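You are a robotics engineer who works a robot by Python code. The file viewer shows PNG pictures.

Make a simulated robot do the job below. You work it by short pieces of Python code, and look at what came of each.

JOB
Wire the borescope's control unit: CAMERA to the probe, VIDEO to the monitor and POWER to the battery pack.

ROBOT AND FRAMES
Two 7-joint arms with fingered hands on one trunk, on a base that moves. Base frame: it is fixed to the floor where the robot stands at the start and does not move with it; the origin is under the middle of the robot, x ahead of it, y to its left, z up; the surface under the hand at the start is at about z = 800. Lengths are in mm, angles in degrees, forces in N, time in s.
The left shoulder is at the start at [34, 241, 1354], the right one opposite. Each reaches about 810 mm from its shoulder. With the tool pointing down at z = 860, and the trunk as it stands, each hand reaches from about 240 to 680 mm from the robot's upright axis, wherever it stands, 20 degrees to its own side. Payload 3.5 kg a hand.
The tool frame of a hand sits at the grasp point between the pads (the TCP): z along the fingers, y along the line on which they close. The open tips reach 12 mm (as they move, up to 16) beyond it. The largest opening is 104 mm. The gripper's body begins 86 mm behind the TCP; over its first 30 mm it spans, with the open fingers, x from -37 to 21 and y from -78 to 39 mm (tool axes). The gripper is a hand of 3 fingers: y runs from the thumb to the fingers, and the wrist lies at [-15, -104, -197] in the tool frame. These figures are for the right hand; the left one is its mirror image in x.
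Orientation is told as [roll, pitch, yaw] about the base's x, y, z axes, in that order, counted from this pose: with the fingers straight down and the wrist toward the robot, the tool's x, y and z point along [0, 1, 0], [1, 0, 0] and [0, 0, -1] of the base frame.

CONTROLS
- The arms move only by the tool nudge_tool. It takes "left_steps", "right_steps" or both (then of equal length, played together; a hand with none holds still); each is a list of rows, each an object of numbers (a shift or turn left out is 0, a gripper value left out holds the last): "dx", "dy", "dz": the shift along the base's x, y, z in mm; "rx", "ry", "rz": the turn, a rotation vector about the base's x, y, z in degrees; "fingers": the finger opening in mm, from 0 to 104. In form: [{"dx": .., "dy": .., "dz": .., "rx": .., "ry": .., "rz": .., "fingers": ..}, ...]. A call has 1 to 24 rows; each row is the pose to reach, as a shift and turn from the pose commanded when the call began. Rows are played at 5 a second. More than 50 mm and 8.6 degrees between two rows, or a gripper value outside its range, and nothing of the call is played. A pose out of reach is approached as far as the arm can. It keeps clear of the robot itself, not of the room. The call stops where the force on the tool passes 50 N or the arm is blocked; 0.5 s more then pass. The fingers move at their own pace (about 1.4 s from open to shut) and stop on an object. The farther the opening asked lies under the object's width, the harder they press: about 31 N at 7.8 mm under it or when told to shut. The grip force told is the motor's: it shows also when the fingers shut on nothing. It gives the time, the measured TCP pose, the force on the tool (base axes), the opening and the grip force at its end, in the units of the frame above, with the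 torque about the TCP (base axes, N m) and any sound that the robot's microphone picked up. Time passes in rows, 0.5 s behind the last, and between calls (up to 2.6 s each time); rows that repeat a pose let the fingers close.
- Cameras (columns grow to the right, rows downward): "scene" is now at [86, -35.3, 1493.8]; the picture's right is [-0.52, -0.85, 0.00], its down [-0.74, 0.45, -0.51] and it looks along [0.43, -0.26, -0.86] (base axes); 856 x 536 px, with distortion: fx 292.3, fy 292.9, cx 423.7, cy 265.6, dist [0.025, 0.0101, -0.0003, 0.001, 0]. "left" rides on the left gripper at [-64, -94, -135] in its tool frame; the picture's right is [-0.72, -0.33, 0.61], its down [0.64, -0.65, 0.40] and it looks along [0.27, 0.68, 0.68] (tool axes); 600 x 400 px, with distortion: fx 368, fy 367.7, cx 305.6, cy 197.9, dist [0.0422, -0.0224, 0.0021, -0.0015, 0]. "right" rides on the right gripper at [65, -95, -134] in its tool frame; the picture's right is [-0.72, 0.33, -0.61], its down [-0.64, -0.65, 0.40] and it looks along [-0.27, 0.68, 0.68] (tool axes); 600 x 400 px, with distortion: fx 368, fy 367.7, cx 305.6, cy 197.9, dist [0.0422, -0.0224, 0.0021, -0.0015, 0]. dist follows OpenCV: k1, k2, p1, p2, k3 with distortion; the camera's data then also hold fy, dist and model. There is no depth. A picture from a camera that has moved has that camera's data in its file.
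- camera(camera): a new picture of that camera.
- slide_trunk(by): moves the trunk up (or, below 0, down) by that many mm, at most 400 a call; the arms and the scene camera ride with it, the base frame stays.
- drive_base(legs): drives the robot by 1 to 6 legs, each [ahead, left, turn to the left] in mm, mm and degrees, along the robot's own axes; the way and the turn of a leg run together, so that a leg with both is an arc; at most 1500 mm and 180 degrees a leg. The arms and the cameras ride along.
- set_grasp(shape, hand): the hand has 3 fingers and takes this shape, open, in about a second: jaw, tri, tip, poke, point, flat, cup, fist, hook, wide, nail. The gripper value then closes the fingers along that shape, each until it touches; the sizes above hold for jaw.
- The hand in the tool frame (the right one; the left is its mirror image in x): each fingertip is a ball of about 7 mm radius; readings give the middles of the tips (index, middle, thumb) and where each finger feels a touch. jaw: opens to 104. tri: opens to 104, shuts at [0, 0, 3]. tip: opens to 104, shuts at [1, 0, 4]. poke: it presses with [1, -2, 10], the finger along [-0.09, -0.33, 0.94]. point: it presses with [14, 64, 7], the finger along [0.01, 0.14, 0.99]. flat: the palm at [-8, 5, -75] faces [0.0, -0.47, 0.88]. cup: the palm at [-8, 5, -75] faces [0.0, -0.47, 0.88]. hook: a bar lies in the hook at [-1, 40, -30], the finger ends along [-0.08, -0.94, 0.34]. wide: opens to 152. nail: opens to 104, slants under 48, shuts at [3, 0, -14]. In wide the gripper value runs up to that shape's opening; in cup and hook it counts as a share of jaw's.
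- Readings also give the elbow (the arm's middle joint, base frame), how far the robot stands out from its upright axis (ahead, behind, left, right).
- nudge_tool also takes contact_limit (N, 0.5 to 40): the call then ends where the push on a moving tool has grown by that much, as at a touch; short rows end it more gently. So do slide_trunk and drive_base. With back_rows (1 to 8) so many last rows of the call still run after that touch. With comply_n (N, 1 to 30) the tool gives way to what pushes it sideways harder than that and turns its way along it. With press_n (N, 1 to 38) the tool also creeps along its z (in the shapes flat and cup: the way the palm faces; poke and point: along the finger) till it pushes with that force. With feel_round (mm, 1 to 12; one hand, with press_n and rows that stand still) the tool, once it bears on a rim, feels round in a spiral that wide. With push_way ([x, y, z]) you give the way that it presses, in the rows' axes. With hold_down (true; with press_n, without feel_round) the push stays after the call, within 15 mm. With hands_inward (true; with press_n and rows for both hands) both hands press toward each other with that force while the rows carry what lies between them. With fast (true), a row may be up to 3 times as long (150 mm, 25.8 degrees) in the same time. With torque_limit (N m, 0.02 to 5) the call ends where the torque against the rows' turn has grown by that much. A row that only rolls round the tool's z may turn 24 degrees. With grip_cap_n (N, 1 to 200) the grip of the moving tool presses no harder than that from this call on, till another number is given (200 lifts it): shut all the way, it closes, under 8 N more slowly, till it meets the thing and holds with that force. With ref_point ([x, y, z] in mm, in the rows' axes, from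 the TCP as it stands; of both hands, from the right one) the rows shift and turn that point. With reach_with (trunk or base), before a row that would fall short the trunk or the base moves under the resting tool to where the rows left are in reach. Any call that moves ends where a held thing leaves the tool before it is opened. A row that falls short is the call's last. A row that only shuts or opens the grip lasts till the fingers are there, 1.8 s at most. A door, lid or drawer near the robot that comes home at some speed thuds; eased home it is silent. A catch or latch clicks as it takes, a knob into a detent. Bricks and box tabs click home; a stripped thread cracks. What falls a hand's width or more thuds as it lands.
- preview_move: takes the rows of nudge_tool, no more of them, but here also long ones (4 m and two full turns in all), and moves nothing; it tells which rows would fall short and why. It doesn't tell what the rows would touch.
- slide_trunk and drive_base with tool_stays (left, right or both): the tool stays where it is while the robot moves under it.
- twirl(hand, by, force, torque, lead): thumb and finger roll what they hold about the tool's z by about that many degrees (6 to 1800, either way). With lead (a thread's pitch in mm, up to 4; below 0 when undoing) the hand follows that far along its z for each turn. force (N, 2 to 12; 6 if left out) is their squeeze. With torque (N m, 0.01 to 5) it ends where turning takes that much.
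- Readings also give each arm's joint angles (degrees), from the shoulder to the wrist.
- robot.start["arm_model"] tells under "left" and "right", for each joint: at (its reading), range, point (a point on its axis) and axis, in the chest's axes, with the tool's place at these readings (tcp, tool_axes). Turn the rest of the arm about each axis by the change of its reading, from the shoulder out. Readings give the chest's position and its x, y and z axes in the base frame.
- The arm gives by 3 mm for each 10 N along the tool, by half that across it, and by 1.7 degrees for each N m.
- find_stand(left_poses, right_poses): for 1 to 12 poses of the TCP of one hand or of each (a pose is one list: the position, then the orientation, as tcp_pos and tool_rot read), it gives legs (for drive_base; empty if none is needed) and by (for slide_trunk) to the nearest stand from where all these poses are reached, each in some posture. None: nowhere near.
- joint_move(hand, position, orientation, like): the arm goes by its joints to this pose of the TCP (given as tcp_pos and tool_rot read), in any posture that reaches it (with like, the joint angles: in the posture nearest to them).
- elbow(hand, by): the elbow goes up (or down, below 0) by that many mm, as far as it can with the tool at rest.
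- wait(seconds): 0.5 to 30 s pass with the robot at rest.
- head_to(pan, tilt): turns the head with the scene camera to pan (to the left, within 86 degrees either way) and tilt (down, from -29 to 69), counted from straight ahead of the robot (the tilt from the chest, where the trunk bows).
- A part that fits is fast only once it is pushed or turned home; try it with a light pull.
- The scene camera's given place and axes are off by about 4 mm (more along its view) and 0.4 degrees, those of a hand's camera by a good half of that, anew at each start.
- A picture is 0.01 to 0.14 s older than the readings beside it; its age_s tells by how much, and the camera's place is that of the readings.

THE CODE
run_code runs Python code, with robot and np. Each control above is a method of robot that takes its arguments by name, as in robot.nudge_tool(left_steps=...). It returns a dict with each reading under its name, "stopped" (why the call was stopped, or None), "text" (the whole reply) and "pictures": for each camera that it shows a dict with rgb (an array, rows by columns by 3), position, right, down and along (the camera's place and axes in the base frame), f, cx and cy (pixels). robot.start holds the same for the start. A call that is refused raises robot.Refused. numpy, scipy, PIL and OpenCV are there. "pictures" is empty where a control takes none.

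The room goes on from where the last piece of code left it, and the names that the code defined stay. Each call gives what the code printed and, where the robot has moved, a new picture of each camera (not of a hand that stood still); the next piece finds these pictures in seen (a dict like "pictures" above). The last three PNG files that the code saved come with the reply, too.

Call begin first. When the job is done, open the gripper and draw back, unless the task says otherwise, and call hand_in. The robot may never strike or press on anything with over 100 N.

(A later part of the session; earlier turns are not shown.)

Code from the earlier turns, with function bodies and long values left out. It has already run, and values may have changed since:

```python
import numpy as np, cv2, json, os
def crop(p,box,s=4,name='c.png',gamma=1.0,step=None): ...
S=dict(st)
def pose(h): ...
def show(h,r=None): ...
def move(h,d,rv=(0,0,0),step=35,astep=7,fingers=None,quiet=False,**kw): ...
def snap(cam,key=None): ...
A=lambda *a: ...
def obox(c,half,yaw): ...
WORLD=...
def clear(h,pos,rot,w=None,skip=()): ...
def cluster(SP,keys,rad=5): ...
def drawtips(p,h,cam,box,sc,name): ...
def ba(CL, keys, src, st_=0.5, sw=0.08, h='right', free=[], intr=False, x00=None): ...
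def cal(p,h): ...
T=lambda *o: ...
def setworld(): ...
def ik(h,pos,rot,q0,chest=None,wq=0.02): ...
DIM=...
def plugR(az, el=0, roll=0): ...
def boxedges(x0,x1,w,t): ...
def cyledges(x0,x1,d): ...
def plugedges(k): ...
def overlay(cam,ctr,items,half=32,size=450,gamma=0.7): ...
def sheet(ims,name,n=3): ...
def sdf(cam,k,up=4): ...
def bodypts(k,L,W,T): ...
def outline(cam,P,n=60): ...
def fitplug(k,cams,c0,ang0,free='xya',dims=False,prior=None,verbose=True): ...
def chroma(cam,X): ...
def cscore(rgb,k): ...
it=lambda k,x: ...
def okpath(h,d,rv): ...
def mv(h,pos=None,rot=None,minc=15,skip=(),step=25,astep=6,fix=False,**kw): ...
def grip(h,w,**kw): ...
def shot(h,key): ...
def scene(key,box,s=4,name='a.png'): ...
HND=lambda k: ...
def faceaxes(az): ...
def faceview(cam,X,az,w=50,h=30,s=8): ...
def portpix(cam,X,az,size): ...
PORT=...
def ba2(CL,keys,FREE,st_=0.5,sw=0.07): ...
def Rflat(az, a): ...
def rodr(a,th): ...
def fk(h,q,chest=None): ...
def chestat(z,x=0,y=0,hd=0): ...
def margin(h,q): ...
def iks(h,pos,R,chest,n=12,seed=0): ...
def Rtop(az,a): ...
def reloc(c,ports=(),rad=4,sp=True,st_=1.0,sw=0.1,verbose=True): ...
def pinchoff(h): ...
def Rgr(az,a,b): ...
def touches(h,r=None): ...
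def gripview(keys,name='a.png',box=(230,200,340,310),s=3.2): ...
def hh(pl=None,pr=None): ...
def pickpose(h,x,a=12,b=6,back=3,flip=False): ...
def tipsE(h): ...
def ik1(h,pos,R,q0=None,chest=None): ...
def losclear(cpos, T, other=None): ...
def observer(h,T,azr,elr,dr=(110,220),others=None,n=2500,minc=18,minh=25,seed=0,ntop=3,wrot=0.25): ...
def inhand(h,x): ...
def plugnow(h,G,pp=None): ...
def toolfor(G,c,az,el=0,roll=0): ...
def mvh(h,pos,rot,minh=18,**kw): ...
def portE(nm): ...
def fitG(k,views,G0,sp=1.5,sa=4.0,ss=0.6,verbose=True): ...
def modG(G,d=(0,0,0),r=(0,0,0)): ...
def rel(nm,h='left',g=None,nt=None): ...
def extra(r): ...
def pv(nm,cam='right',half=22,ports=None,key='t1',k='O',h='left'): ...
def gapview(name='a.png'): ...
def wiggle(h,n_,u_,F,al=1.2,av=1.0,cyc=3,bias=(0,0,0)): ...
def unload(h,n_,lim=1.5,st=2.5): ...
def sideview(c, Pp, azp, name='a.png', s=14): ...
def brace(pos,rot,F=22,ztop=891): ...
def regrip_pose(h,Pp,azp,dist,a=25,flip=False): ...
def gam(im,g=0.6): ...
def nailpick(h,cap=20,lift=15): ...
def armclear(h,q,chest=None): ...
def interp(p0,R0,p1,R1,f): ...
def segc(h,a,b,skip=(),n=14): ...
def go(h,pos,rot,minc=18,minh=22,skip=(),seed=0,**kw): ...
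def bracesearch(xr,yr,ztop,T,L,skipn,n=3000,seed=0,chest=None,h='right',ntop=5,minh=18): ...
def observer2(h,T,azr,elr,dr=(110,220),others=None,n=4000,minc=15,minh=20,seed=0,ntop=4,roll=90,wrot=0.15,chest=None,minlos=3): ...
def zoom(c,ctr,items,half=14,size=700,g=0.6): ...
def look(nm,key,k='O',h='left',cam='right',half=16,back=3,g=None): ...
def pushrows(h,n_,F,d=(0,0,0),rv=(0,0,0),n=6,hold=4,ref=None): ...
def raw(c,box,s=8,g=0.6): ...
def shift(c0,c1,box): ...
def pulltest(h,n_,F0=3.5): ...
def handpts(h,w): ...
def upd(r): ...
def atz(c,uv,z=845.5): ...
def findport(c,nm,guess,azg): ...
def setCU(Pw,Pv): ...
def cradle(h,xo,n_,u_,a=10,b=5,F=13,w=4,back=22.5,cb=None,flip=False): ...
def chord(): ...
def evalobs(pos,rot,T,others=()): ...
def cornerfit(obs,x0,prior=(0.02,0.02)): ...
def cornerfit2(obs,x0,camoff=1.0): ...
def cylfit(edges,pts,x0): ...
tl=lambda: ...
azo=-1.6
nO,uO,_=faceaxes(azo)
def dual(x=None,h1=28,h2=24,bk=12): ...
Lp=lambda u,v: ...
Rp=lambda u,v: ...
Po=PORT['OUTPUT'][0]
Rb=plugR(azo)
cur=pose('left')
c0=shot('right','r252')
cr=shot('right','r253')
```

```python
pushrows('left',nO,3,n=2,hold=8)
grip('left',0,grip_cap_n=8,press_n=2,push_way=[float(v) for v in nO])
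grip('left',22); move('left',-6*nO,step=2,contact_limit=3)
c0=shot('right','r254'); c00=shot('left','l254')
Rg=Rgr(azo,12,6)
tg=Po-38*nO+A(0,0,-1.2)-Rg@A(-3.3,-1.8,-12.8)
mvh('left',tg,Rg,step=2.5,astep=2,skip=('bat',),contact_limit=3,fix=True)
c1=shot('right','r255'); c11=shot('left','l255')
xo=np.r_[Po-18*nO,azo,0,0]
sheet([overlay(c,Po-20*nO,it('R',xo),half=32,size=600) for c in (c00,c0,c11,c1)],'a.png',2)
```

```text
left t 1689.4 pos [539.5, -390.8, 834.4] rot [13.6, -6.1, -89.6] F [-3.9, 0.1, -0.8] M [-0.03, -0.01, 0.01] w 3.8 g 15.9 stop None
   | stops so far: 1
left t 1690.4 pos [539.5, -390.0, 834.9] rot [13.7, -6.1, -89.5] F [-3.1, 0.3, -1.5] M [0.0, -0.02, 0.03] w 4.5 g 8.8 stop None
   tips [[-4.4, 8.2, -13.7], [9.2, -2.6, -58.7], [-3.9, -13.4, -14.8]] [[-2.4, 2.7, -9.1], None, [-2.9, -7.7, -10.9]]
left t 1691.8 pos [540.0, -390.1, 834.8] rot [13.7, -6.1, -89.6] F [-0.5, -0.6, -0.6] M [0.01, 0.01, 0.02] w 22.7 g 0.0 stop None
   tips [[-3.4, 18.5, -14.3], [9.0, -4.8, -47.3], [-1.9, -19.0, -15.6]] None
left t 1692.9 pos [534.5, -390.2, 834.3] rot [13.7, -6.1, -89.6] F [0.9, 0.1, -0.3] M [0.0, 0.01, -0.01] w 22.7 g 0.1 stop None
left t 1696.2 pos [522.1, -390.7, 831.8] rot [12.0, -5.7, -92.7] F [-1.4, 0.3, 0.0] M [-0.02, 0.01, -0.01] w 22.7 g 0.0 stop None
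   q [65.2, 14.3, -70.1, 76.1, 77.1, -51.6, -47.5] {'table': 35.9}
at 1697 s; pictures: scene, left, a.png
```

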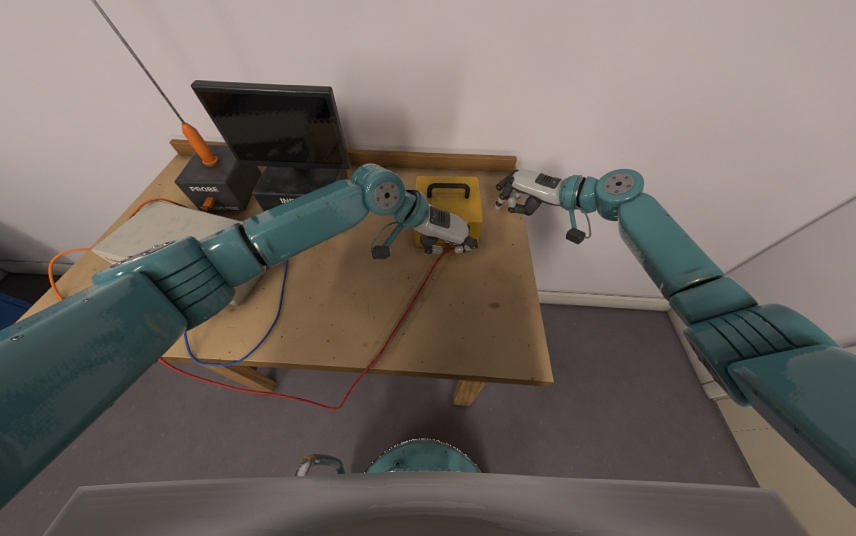

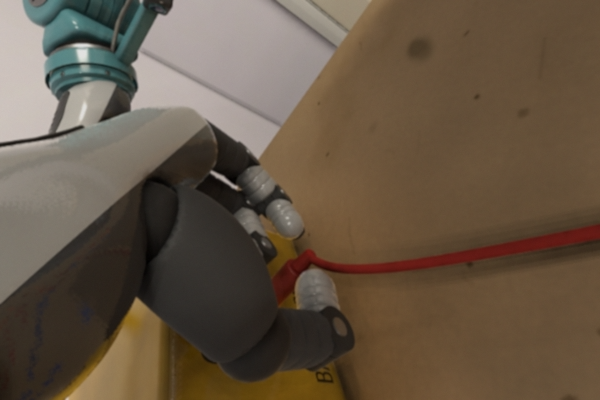

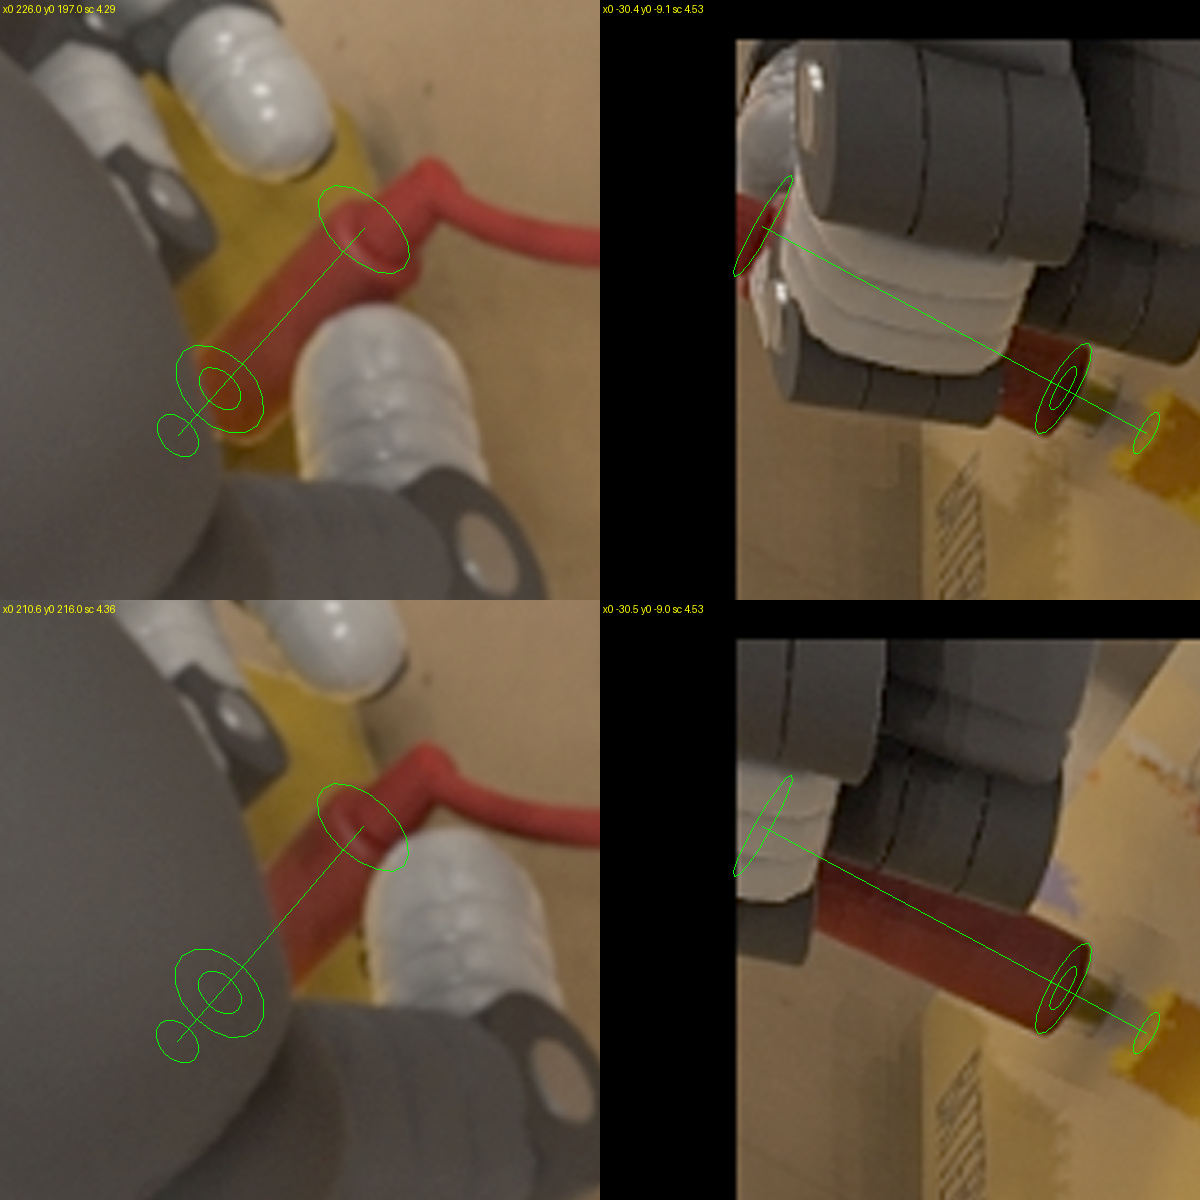

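```python
tl=lambda:print([(round((t-Po)@nO,1),round((t-Po)@uO,1),t[2]) for t in touches('left') if t is not None],S['left_width'],S['left_gripper_force'])
grip('left',0,grip_cap_n=5); tl()
grip('left',0,grip_cap_n=12); tl()
pushrows('left',nO,5,d=A(0,0,2.2),n=4,hold=6); tl()
c0=shot('right','r256')
r=wiggle('left',nO,uO,12,al=0.7,av=0.7,cyc=3); tl()
cl=shot('left','l257'); cr=shot('right','r257')
print('battery shift px',shift(c0,cr,(200,20,310,135)))
sheet([overlay(c,Po-12*nO,it('R',xo),half=26,size=700) for c in (c0,cr)],'a.png',2)
```

```text
left t 1699.2 pos [522.3, -390.8, 831.8] rot [12.0, -5.8, -92.7] F [0.6, 0.4, 0.0] M [0.03, -0.01, 0.01] w 1.6 g 5.0 stop None
   tips [[-4.3, 5.5, -14.2], [8.3, -4.1, -53.3], [-3.0, -10.9, -15.0]] [[-2.7, 0.7, -12.3], None, [-1.8, -5.2, -12.6]]
[(-37.7, 2.3, 843.3), (-36.7, -3.7, 843.2)] 1.6 5.0
left t 1700.1 pos [519.4, -392.1, 830.9] rot [11.7, -5.6, -93.3] F [-4.5, -0.5, 0.3] M [0.03, 0.0, -0.04] w 0.0 g 12.0 stop None
   tips [[-3.7, 3.6, -12.9], [8.7, -2.4, -59.4], [-2.6, -10.1, -15.5]] [[-1.3, 0.3, -10.2], None, [0.4, -5.2, -11.2]]
[(-38.6, 3.5, 840.6), (-37.0, -2.2, 841.4)] 0.0 12.0
left t 1702.6 pos [518.8, -390.9, 834.0] rot [11.7, -5.6, -93.3] F [-4.5, -0.5, 0.1] M [-0.03, 0.01, 0.01] w 0.0 g 11.8 stop None
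   | stops so far: 1
[(-40.4, 1.6, 843.5), (-38.2, -2.6, 844.3)] 0.0 11.8
left t 1707.4 pos [526.4, -392.0, 833.4] rot [11.5, -5.7, -93.5] F [-10.3, -0.1, -0.3] M [-0.02, -0.05, 0.04] w 0.0 g 11.7 stop None
   | heard: snap | stops so far: 1
[(-32.5, 2.9, 842.3), (-31.3, -2.6, 842.1)] 0.0 11.7
battery shift px [0.11 0.93]
at 1708 s; pictures: scene, left, a.png
```

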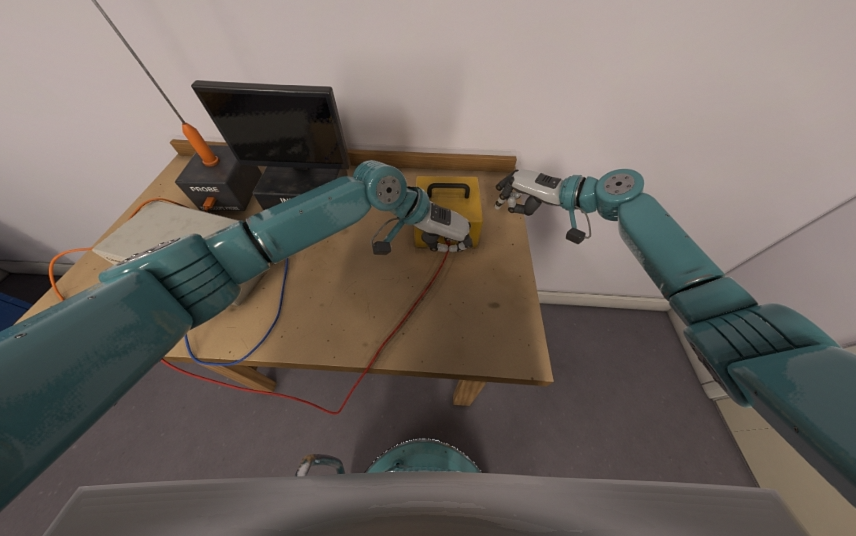

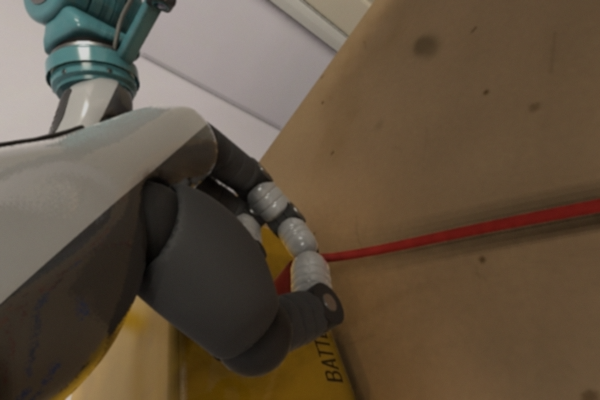

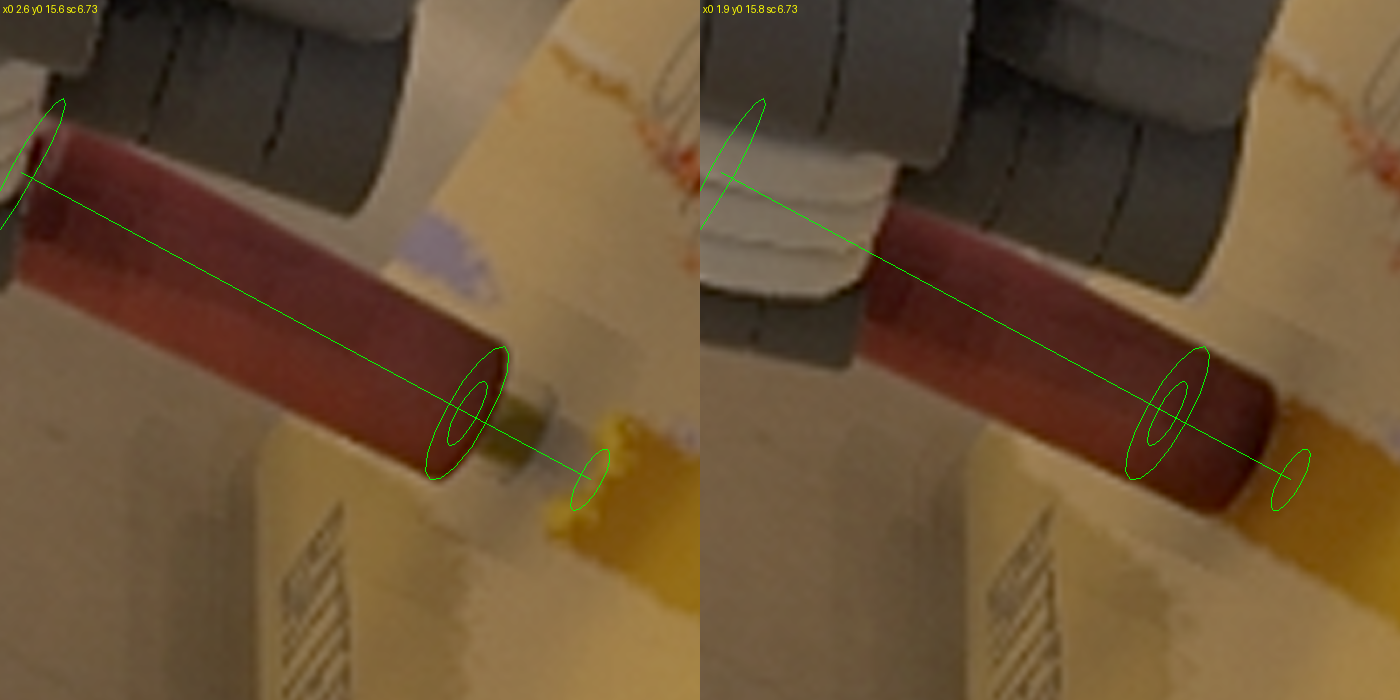

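```python
r=wiggle('left',nO,uO,12,al=0.5,av=0.5,cyc=2,bias=(0,0,1.0)); tl(); c1=shot('right','r258')
unload('left',nO); tl(); c2=shot('right','r259')
F=pulltest('left',nO,F0=2.5); tl(); c3=shot('right','r260')
pushrows('left',nO,11,n=2,hold=14); tl()
pushrows('left',nO,2.5,n=2,hold=8); grip('left',0,grip_cap_n=5,press_n=2,push_way=[float(v) for v in nO])
grip('left',22); move('left',A(0,0,16)-2*nO,step=4,contact_limit=3); move('left',A(0,0,50)-10*nO,step=8,contact_limit=4)
c4=shot('right','r261'); cl=shot('left','l261')
sheet([overlay(c,Po-4*nO,[],half=14,size=450) for c in (c1,c2,c3,c4)],'a.png',4)
```

```text
left t 1711.6 pos [527.7, -392.1, 834.9] rot [11.5, -5.7, -93.6] F [-12.1, 0.9, 0.3] M [0.0, -0.1, 0.04] w 0.0 g 12.1 stop None
   | stops so far: 1
[(-30.5, 2.8, 844.4), (-32.4, -4.6, 845.8)] 0.0 12.1
left t 1715.4 pos [526.1, -391.2, 835.7] rot [11.8, -5.7, -93.1] F [-0.6, -0.6, -2.1] M [-0.01, 0.01, -0.02] w 0.0 g 12.2 stop None
[(-32.4, 1.9, 845.4), (-32.9, -1.9, 846.3)] 0.0 12.2
pull -0.9; pull 0.3; pull 3.1; 
[(-35.4, 1.5, 844.9), (-33.5, -3.4, 844.8)] 0.0 11.8
left t 1722.6 pos [527.0, -391.3, 834.0] rot [11.5, -5.8, -93.4] F [-13.4, 1.7, 1.0] M [-0.02, -0.11, -0.01] w 0.0 g 11.8 stop None
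   | stops so far: 1
[(-31.2, 2.5, 843.4), (-32.3, -4.7, 844.0)] 0.0 11.8
left t 1724.8 pos [528.0, -391.0, 834.7] rot [11.7, -5.9, -93.3] F [-3.1, -0.4, 1.0] M [0.01, -0.01, -0.03] w 0.0 g 12.3 stop None
   | stops so far: 1
left t 1725.7 pos [527.8, -390.8, 834.8] rot [11.7, -5.9, -93.3] F [-3.1, 0.2, -0.4] M [0.0, -0.04, 0.0] w 0.0 g 5.5 stop None
   tips [[-3.5, 5.0, -13.4], [8.7, -2.4, -59.4], [-2.7, -10.0, -15.2]] [[-2.7, 0.4, -10.0], None, [-2.4, -4.7, -11.0]]
left t 1726.9 pos [528.0, -390.0, 835.1] rot [11.9, -5.8, -93.2] F [1.2, -0.4, 0.2] M [0.01, -0.02, 0.01] w 22.6 g 0.1 stop None
   tips [[-1.8, 18.5, -13.6], [9.1, -3.7, -48.1], [-1.4, -19.7, -14.7]] None
left t 1728.3 pos [525.9, -390.7, 850.7] rot [11.9, -5.7, -93.2] F [-0.9, 0.1, 1.0] M [0.05, 0.0, 0.0] w 22.6 g 0.0 stop None
left t 1730.8 pos [515.3, -389.5, 901.8] rot [11.9, -5.8, -93.2] F [0.5, -0.2, 0.4] M [-0.01, 0.01, 0.0] w 22.6 g 0.1 stop None
at 1732 s; pictures: scene, left, a.png
```

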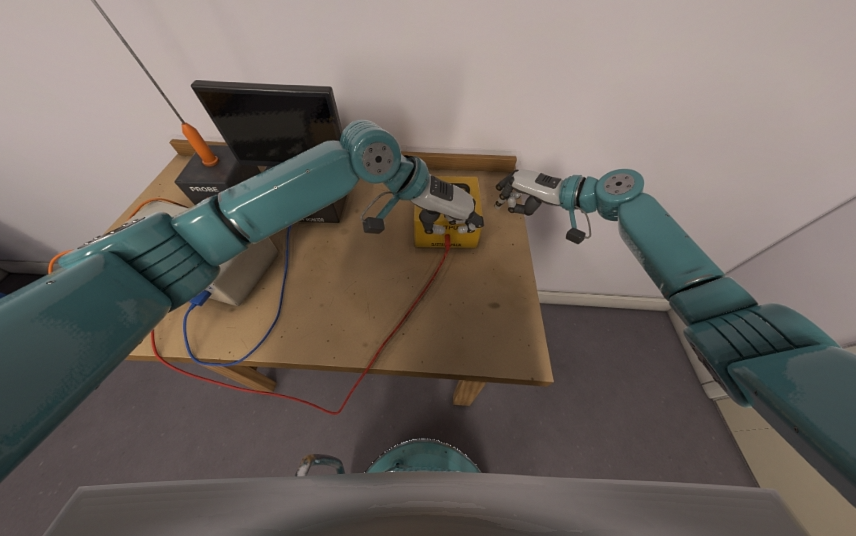

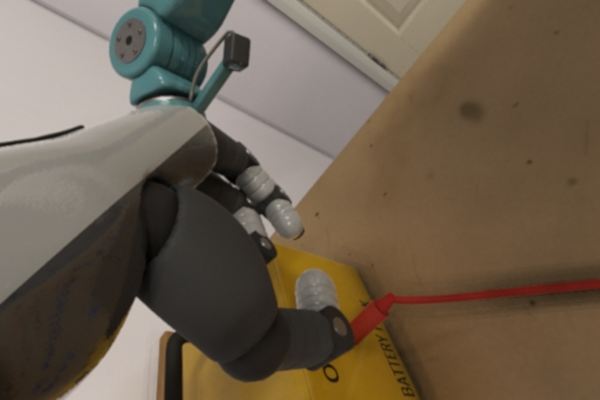

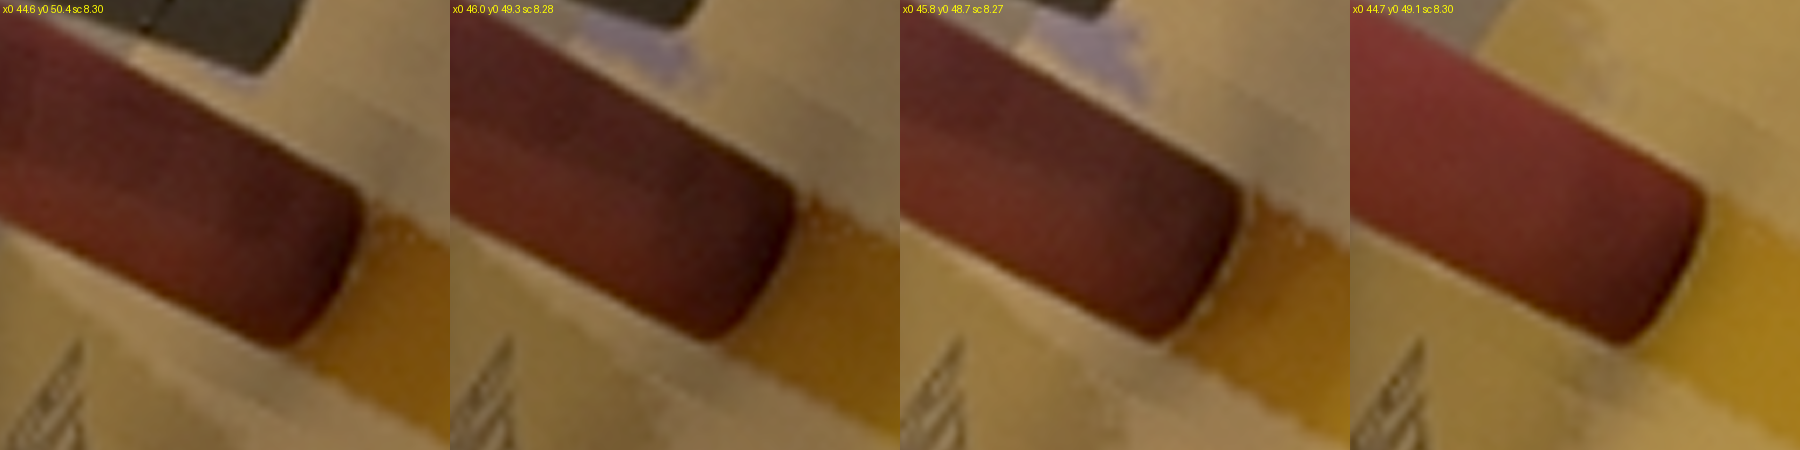

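```python
WORLD['po']=(Po-20*nO,A(20,6,6),plugR(azo))
mvh('right',A(600,-560,900),[1,-31,54],step=15)
go('right',A(480,-600,1010),[-20,-10,50])
go('left',A(400,-150,1020),Rgr(20,14,6))
ps=snap('scene','s262')
for bx,by in((0,-100),(0,0),(0,80),(20,80),(20,140)):
    ch=chestat(1170,bx,by); o=[]
    for k,(p,r_) in {'INPUT':(A(654,-131,943),[-70,-9,109]),'PROBE':(A(668,63,962),[-69,-19,119.5]),'CAM':(A(509,138,934),[-45,-28,81.5])}.items():
        q,e=ik1('right',p,r_,chest=ch); o.append((k,round(e,1),round(margin('right',q)),armclear('right',q,ch),min(clear('right',p,r_).values())))
    print(bx,by,o)
crop(ps,(100,150,600,480),3,'a.png',0.8)
```

```text
right t 1733.4 pos [599.7, -559.7, 901.5] rot [1.0, -31.1, 54.2] F [-0.1, -0.5, 0.2] M [0.0, 0.0, 0.01] w 0.0 g 0.0 stop None
   q [42.8, 39.6, -26.3, 77.9, 100.9, -51.9, -59.1] {'table': 39.6, 'bat': 27.4}
right t 1735.2 pos [479.8, -601.7, 1007.4] rot [-20.5, -10.1, 49.7] F [0.1, 0.0, 0.8] M [-0.02, -0.04, 0.0] w 0.0 g 0.0 stop None
   q [41.7, 68.6, -26.2, 130.5, 63.1, -60.6, -3.1] {}
left t 1738.1 pos [400.2, -150.5, 1020.3] rot [13.8, -5.9, -71.4] F [0.6, 0.0, -1.0] M [-0.01, 0.05, 0.03] w 22.6 g 0.1 stop None
   q [66.2, 71.7, -48.7, 137.4, 85.4, -59.6, -12.0] {}
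0 -100 [('INPUT', 0.0, 55, 64.8, 29.1), ('PROBE', 0.0, 15, 50.8, 21.1), ('CAM', 0.0, 15, 61.2, 29.9)]
0 0 [('INPUT', 0.0, 37, 64.8, 29.1), ('PROBE', 0.0, 34, 50.8, 21.1), ('CAM', 0.0, 30, 61.2, 29.9)]
0 80 [('INPUT', 0.0, 27, 64.8, 29.1), ('PROBE', 0.0, 39, 50.8, 21.1), ('CAM', 0.0, 29, 61.2, 29.9)]
20 80 [('INPUT', 0.0, 26, 64.8, 29.1), ('PROBE', 0.0, 48, 50.8, 21.1), ('CAM', 0.0, 26, 61.2, 29.9)]
20 140 [('INPUT', 0.0, 52, 64.8, 29.1), ('PROBE', 0.0, 46, 50.8, 21.1), ('CAM', 0.0, 20, 61.2, 29.9)]
at 1738 s; pictures: scene, right, left, a.png
```

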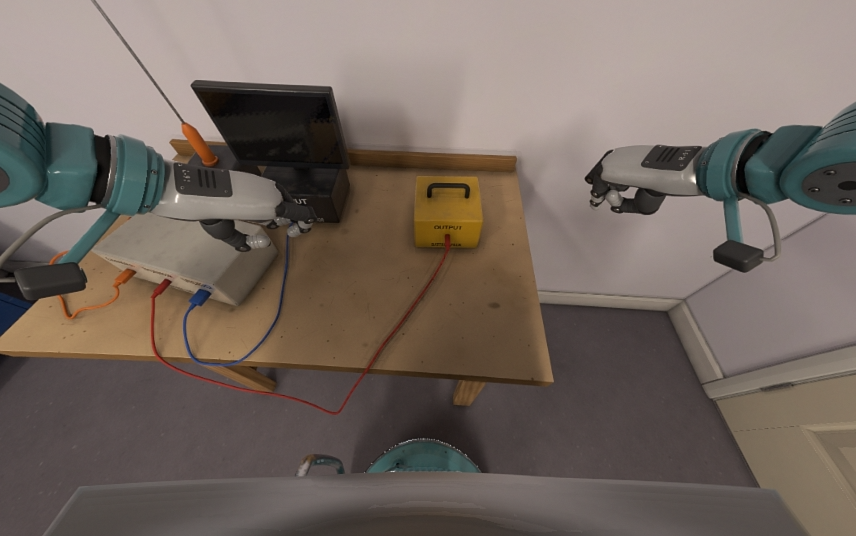

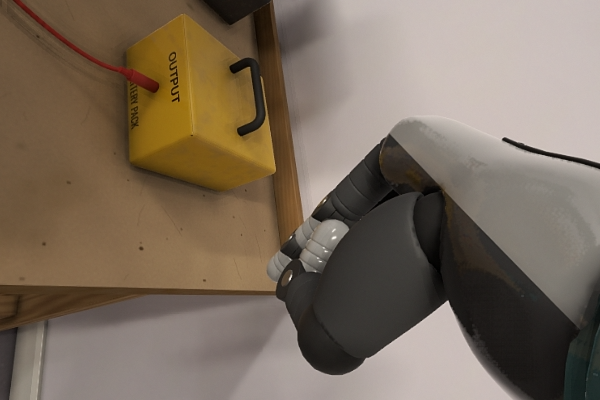

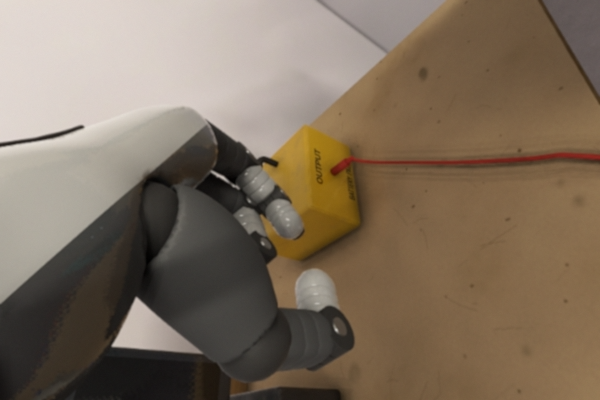

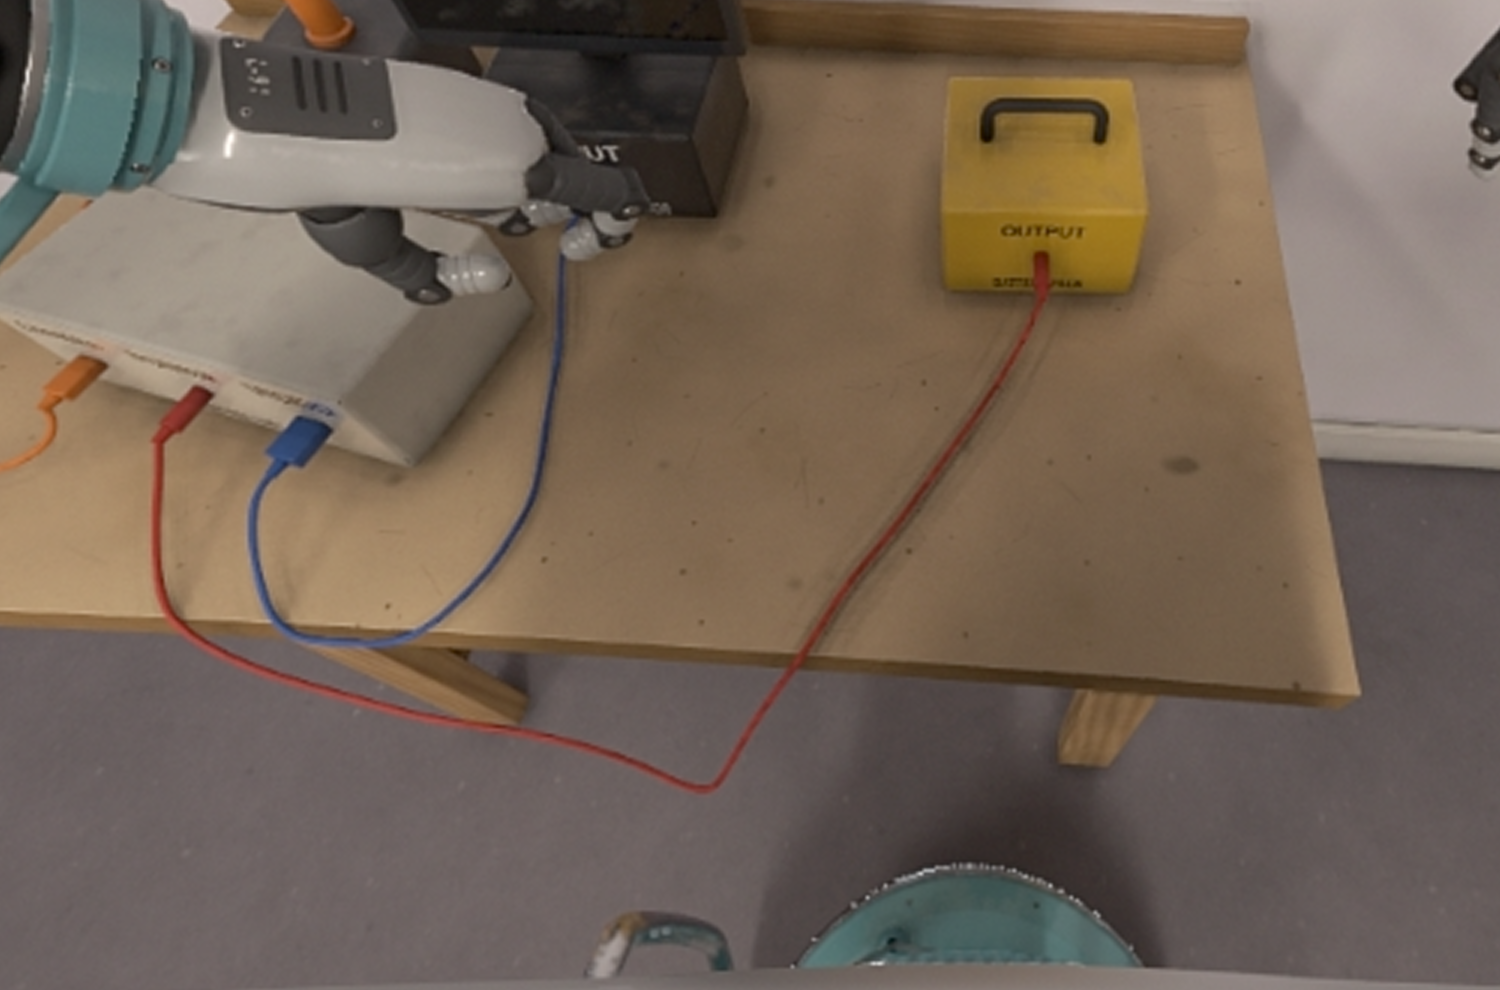

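```python
r=upd(robot.drive_base(legs=[[-5,350,0]])); print(S['robot x, y, heading'],r['stopped']); show('left'); show('right')
go('left',A(400,330,1040),Rgr(5,14,6))
go('right',A(560,-170,975),[-60,-9,100],contact_limit=5)
go('right',A(654,-131,943),[-70,-9,109],contact_limit=4)
cr=shot('right','r263'); Pi,azi,_=PORT['INPUT']; nI,uI,_=faceaxes(azi)
xo=np.r_[Pi-13.7*nI,azi,0,0]
sheet(zoom(cr,Pi-10*nI,it('B',xo),half=24,size=700),'a.png',2)
```

```text
[-9.3, 14.9, 0.1] None
left t 1740.5 pos [392.9, 202.8, 1020.6] rot [13.9, -5.9, -71.1] F [0.2, -0.5, 0.2] M [0.03, 0.0, -0.05] w 22.6 g 0.1 stop None
right t 1740.5 pos [475.6, -247.0, 1006.2] rot [-20.2, -10.1, 50.1] F [-0.2, -0.1, 0.4] M [-0.05, -0.02, 0.04] w 0.0 g 0.0 stop None
left t 1742.3 pos [400.7, 332.9, 1040.1] rot [14.3, -6.0, -86.3] F [0.5, -0.8, -0.4] M [-0.01, 0.0, 0.0] w 22.6 g 0.0 stop None
   q [60.5, 87.4, -42.6, 115.9, 124.0, -66.2, -66.8] {}
right t 1747.5 pos [560.2, -169.9, 975.0] rot [-60.2, -9.3, 100.0] F [-1.0, 0.3, -0.4] M [0.02, 0.01, -0.03] w 0.0 g 0.1 stop None
   q [41.2, 56.0, -37.9, 108.9, 95.6, -30.6, -97.3] {}
right t 1752.4 pos [653.0, -130.5, 943.9] rot [-69.8, -9.0, 108.9] F [-0.2, 0.7, 0.4] M [-0.02, -0.01, 0.01] w 0.0 g 0.0 stop None
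   q [47.5, 31.4, -32.4, 75.5, 109.7, -44.6, -137.7] {'mon': 38.7, 'screen': 29.1, 'bat': 34.2}
at 1753 s; pictures: scene, right, left, a.png
```

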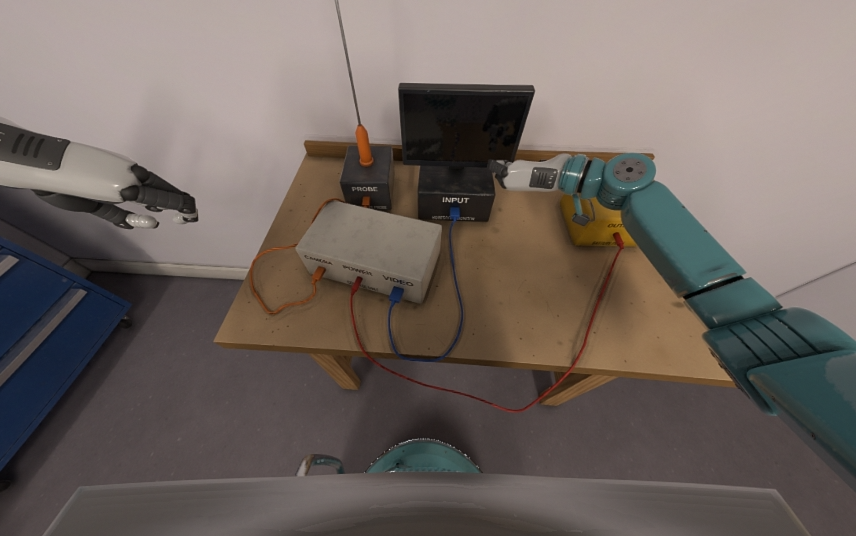

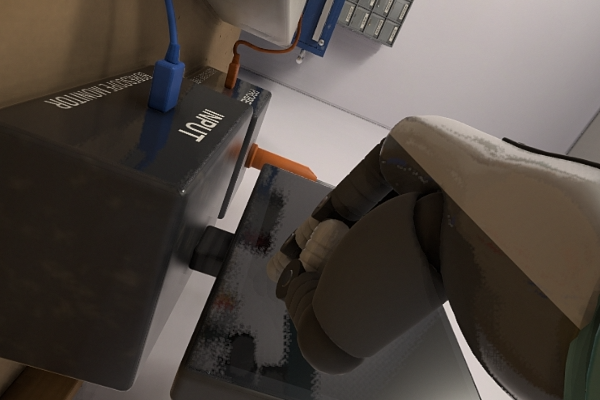

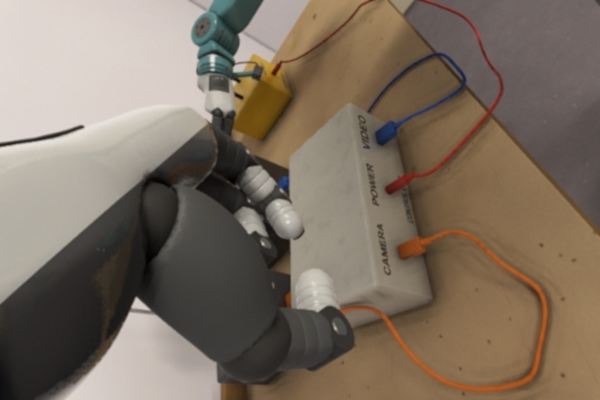

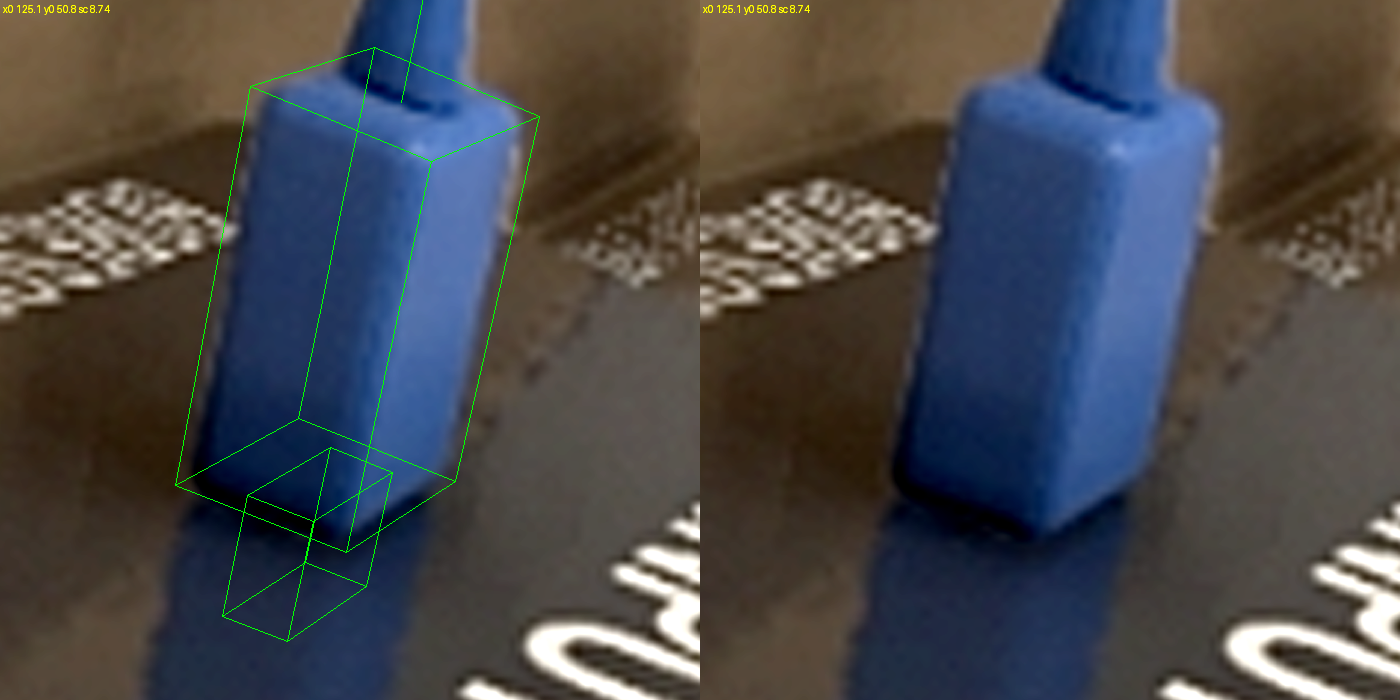

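```python
go('right',A(590,-120,985),[-69,-12,110],contact_limit=4)
go('right',A(600,25,995),[-69,-19,119.5],contact_limit=4)
go('right',A(668,63,964),[-69,-19,119.5],contact_limit=4)
cr=shot('right','r264'); Pp,azp,_=PORT['PROBE']; nP,uP,_=faceaxes(azp)
xo=np.r_[Pp-(DIM['O']['L']/2+0.3)*nP,azp,0,0]
sheet(zoom(cr,Pp-10*nP,it('O',xo),half=24,size=700),'a.png',2)
```

```text
right t 1757.3 pos [592.3, -121.8, 985.8] rot [-68.9, -12.0, 110.0] F [0.9, 0.8, -0.2] M [-0.01, -0.03, 0.03] w 0.0 g 0.0 stop None
   q [42.2, 42.0, -33.4, 96.9, 108.0, -38.0, -121.9] {'mon': 39.5, 'screen': 30.2, 'bat': 35.7}
right t 1763.5 pos [599.0, 26.3, 996.4] rot [-69.4, -18.8, 119.4] F [0.0, -0.1, 0.2] M [0.02, -0.03, -0.01] w 0.0 g 0.1 stop None
   q [51.8, 23.3, -42.8, 85.8, 106.6, -37.8, -121.5] {}
right t 1767.3 pos [668.9, 63.6, 961.5] rot [-69.1, -19.1, 119.8] F [0.1, 0.0, 0.0] M [0.01, 0.0, -0.04] w 0.0 g 0.1 stop None
   q [60.1, 5.7, -37.3, 51.2, 112.3, -47.9, -142.8] {'mon': 35.4, 'screen': 21.1}
at 1768 s; pictures: scene, right, a.png
```

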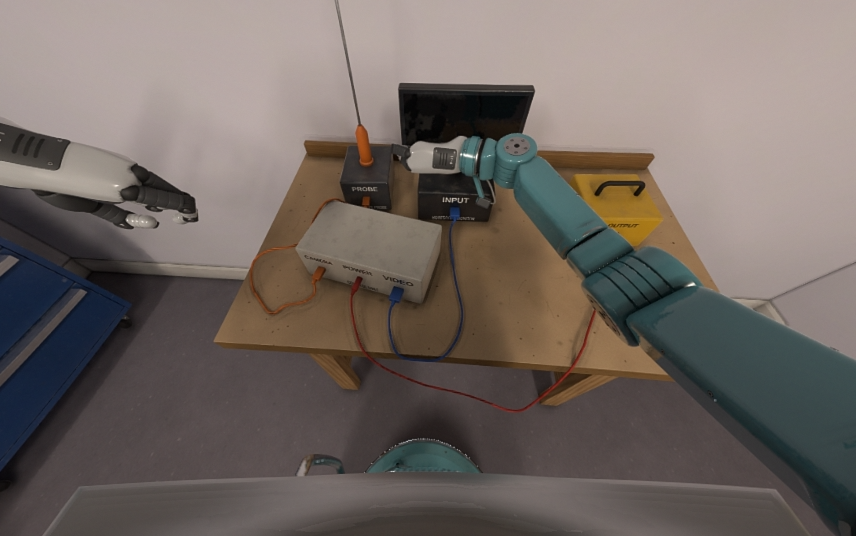

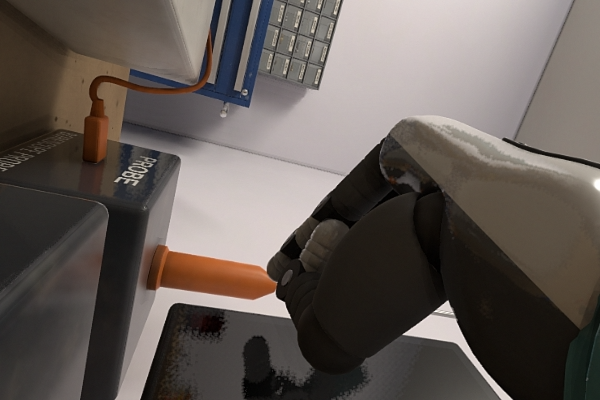

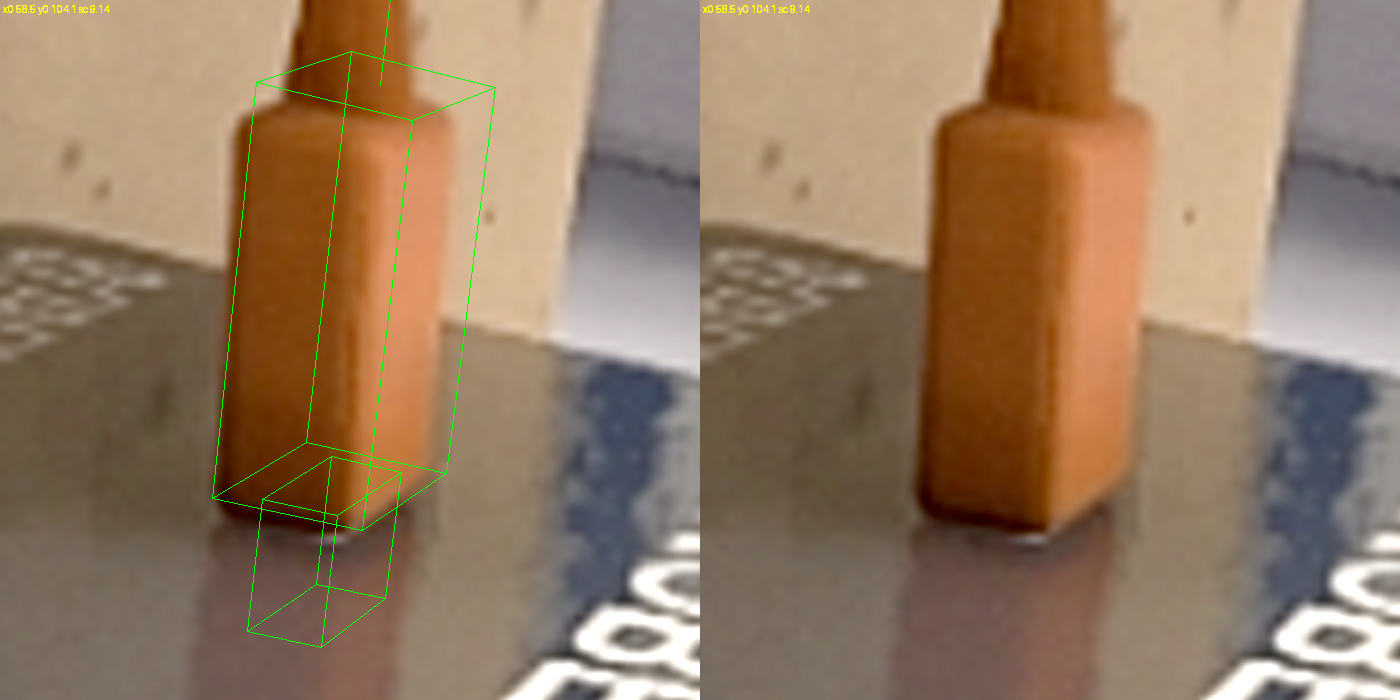

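```python
go('right',A(600,25,995),[-69,-19,119.5],contact_limit=4)
go('right',A(520,60,975),[-52,-26,90],contact_limit=4)
ims=[]
for nm,pos,k in (('CAMERA',A(519,140,930),'O'),('POWER',A(496,66,930),'R'),('VIDEO',A(473,-10,930),'B')):
    go('right',pos,[-45,-28,81.5],contact_limit=4)
    c=shot('right','fin_'+nm); Pq,aq,_=PORT[nm]; nq=faceaxes(aq)[0]
    ims.append(zoom(c,Pq-9*nq,[],half=23,size=600)[1])
sheet(ims,'a.png',3)
```

```text
right t 1771.6 pos [598.7, 23.2, 996.0] rot [-68.9, -19.1, 119.2] F [-0.5, -0.6, -0.1] M [0.0, -0.03, 0.0] w 0.0 g 0.1 stop None
   q [52.0, 23.4, -42.3, 86.0, 106.0, -38.3, -120.2] {'mon': 32.5, 'screen': 20.3}
right t 1775.8 pos [519.9, 60.8, 974.9] rot [-51.7, -26.0, 89.8] F [0.2, -0.1, -1.0] M [0.02, 0.03, 0.01] w 0.0 g 0.0 stop None
   q [34.3, 15.0, -41.0, 114.8, 27.9, -42.2, -41.6] {}
right t 1780.0 pos [521.0, 139.0, 930.5] rot [-45.2, -27.9, 81.6] F [0.0, -0.1, 0.3] M [-0.01, -0.01, 0.02] w 0.0 g 0.0 stop None
   q [31.2, -0.7, -45.2, 101.5, 9.6, -40.2, -32.8] {'cu': 25.9}
right t 1784.0 pos [494.6, 68.0, 927.9] rot [-45.2, -27.9, 81.6] F [0.0, -0.1, -0.3] M [-0.01, 0.0, 0.04] w 0.0 g 0.0 stop None
   q [26.1, 12.3, -42.8, 115.5, 15.3, -41.4, -32.3] {'cu': 25.9}
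right t 1788.2 pos [471.5, -10.5, 932.7] rot [-45.0, -28.3, 81.4] F [0.3, 0.5, 0.4] M [0.04, -0.01, 0.0] w 0.0 g 0.0 stop None
   q [21.2, 27.9, -37.6, 126.5, 24.0, -38.0, -31.0] {'cu': 23.9}
at 1789 s; pictures: scene, right, a.png
```

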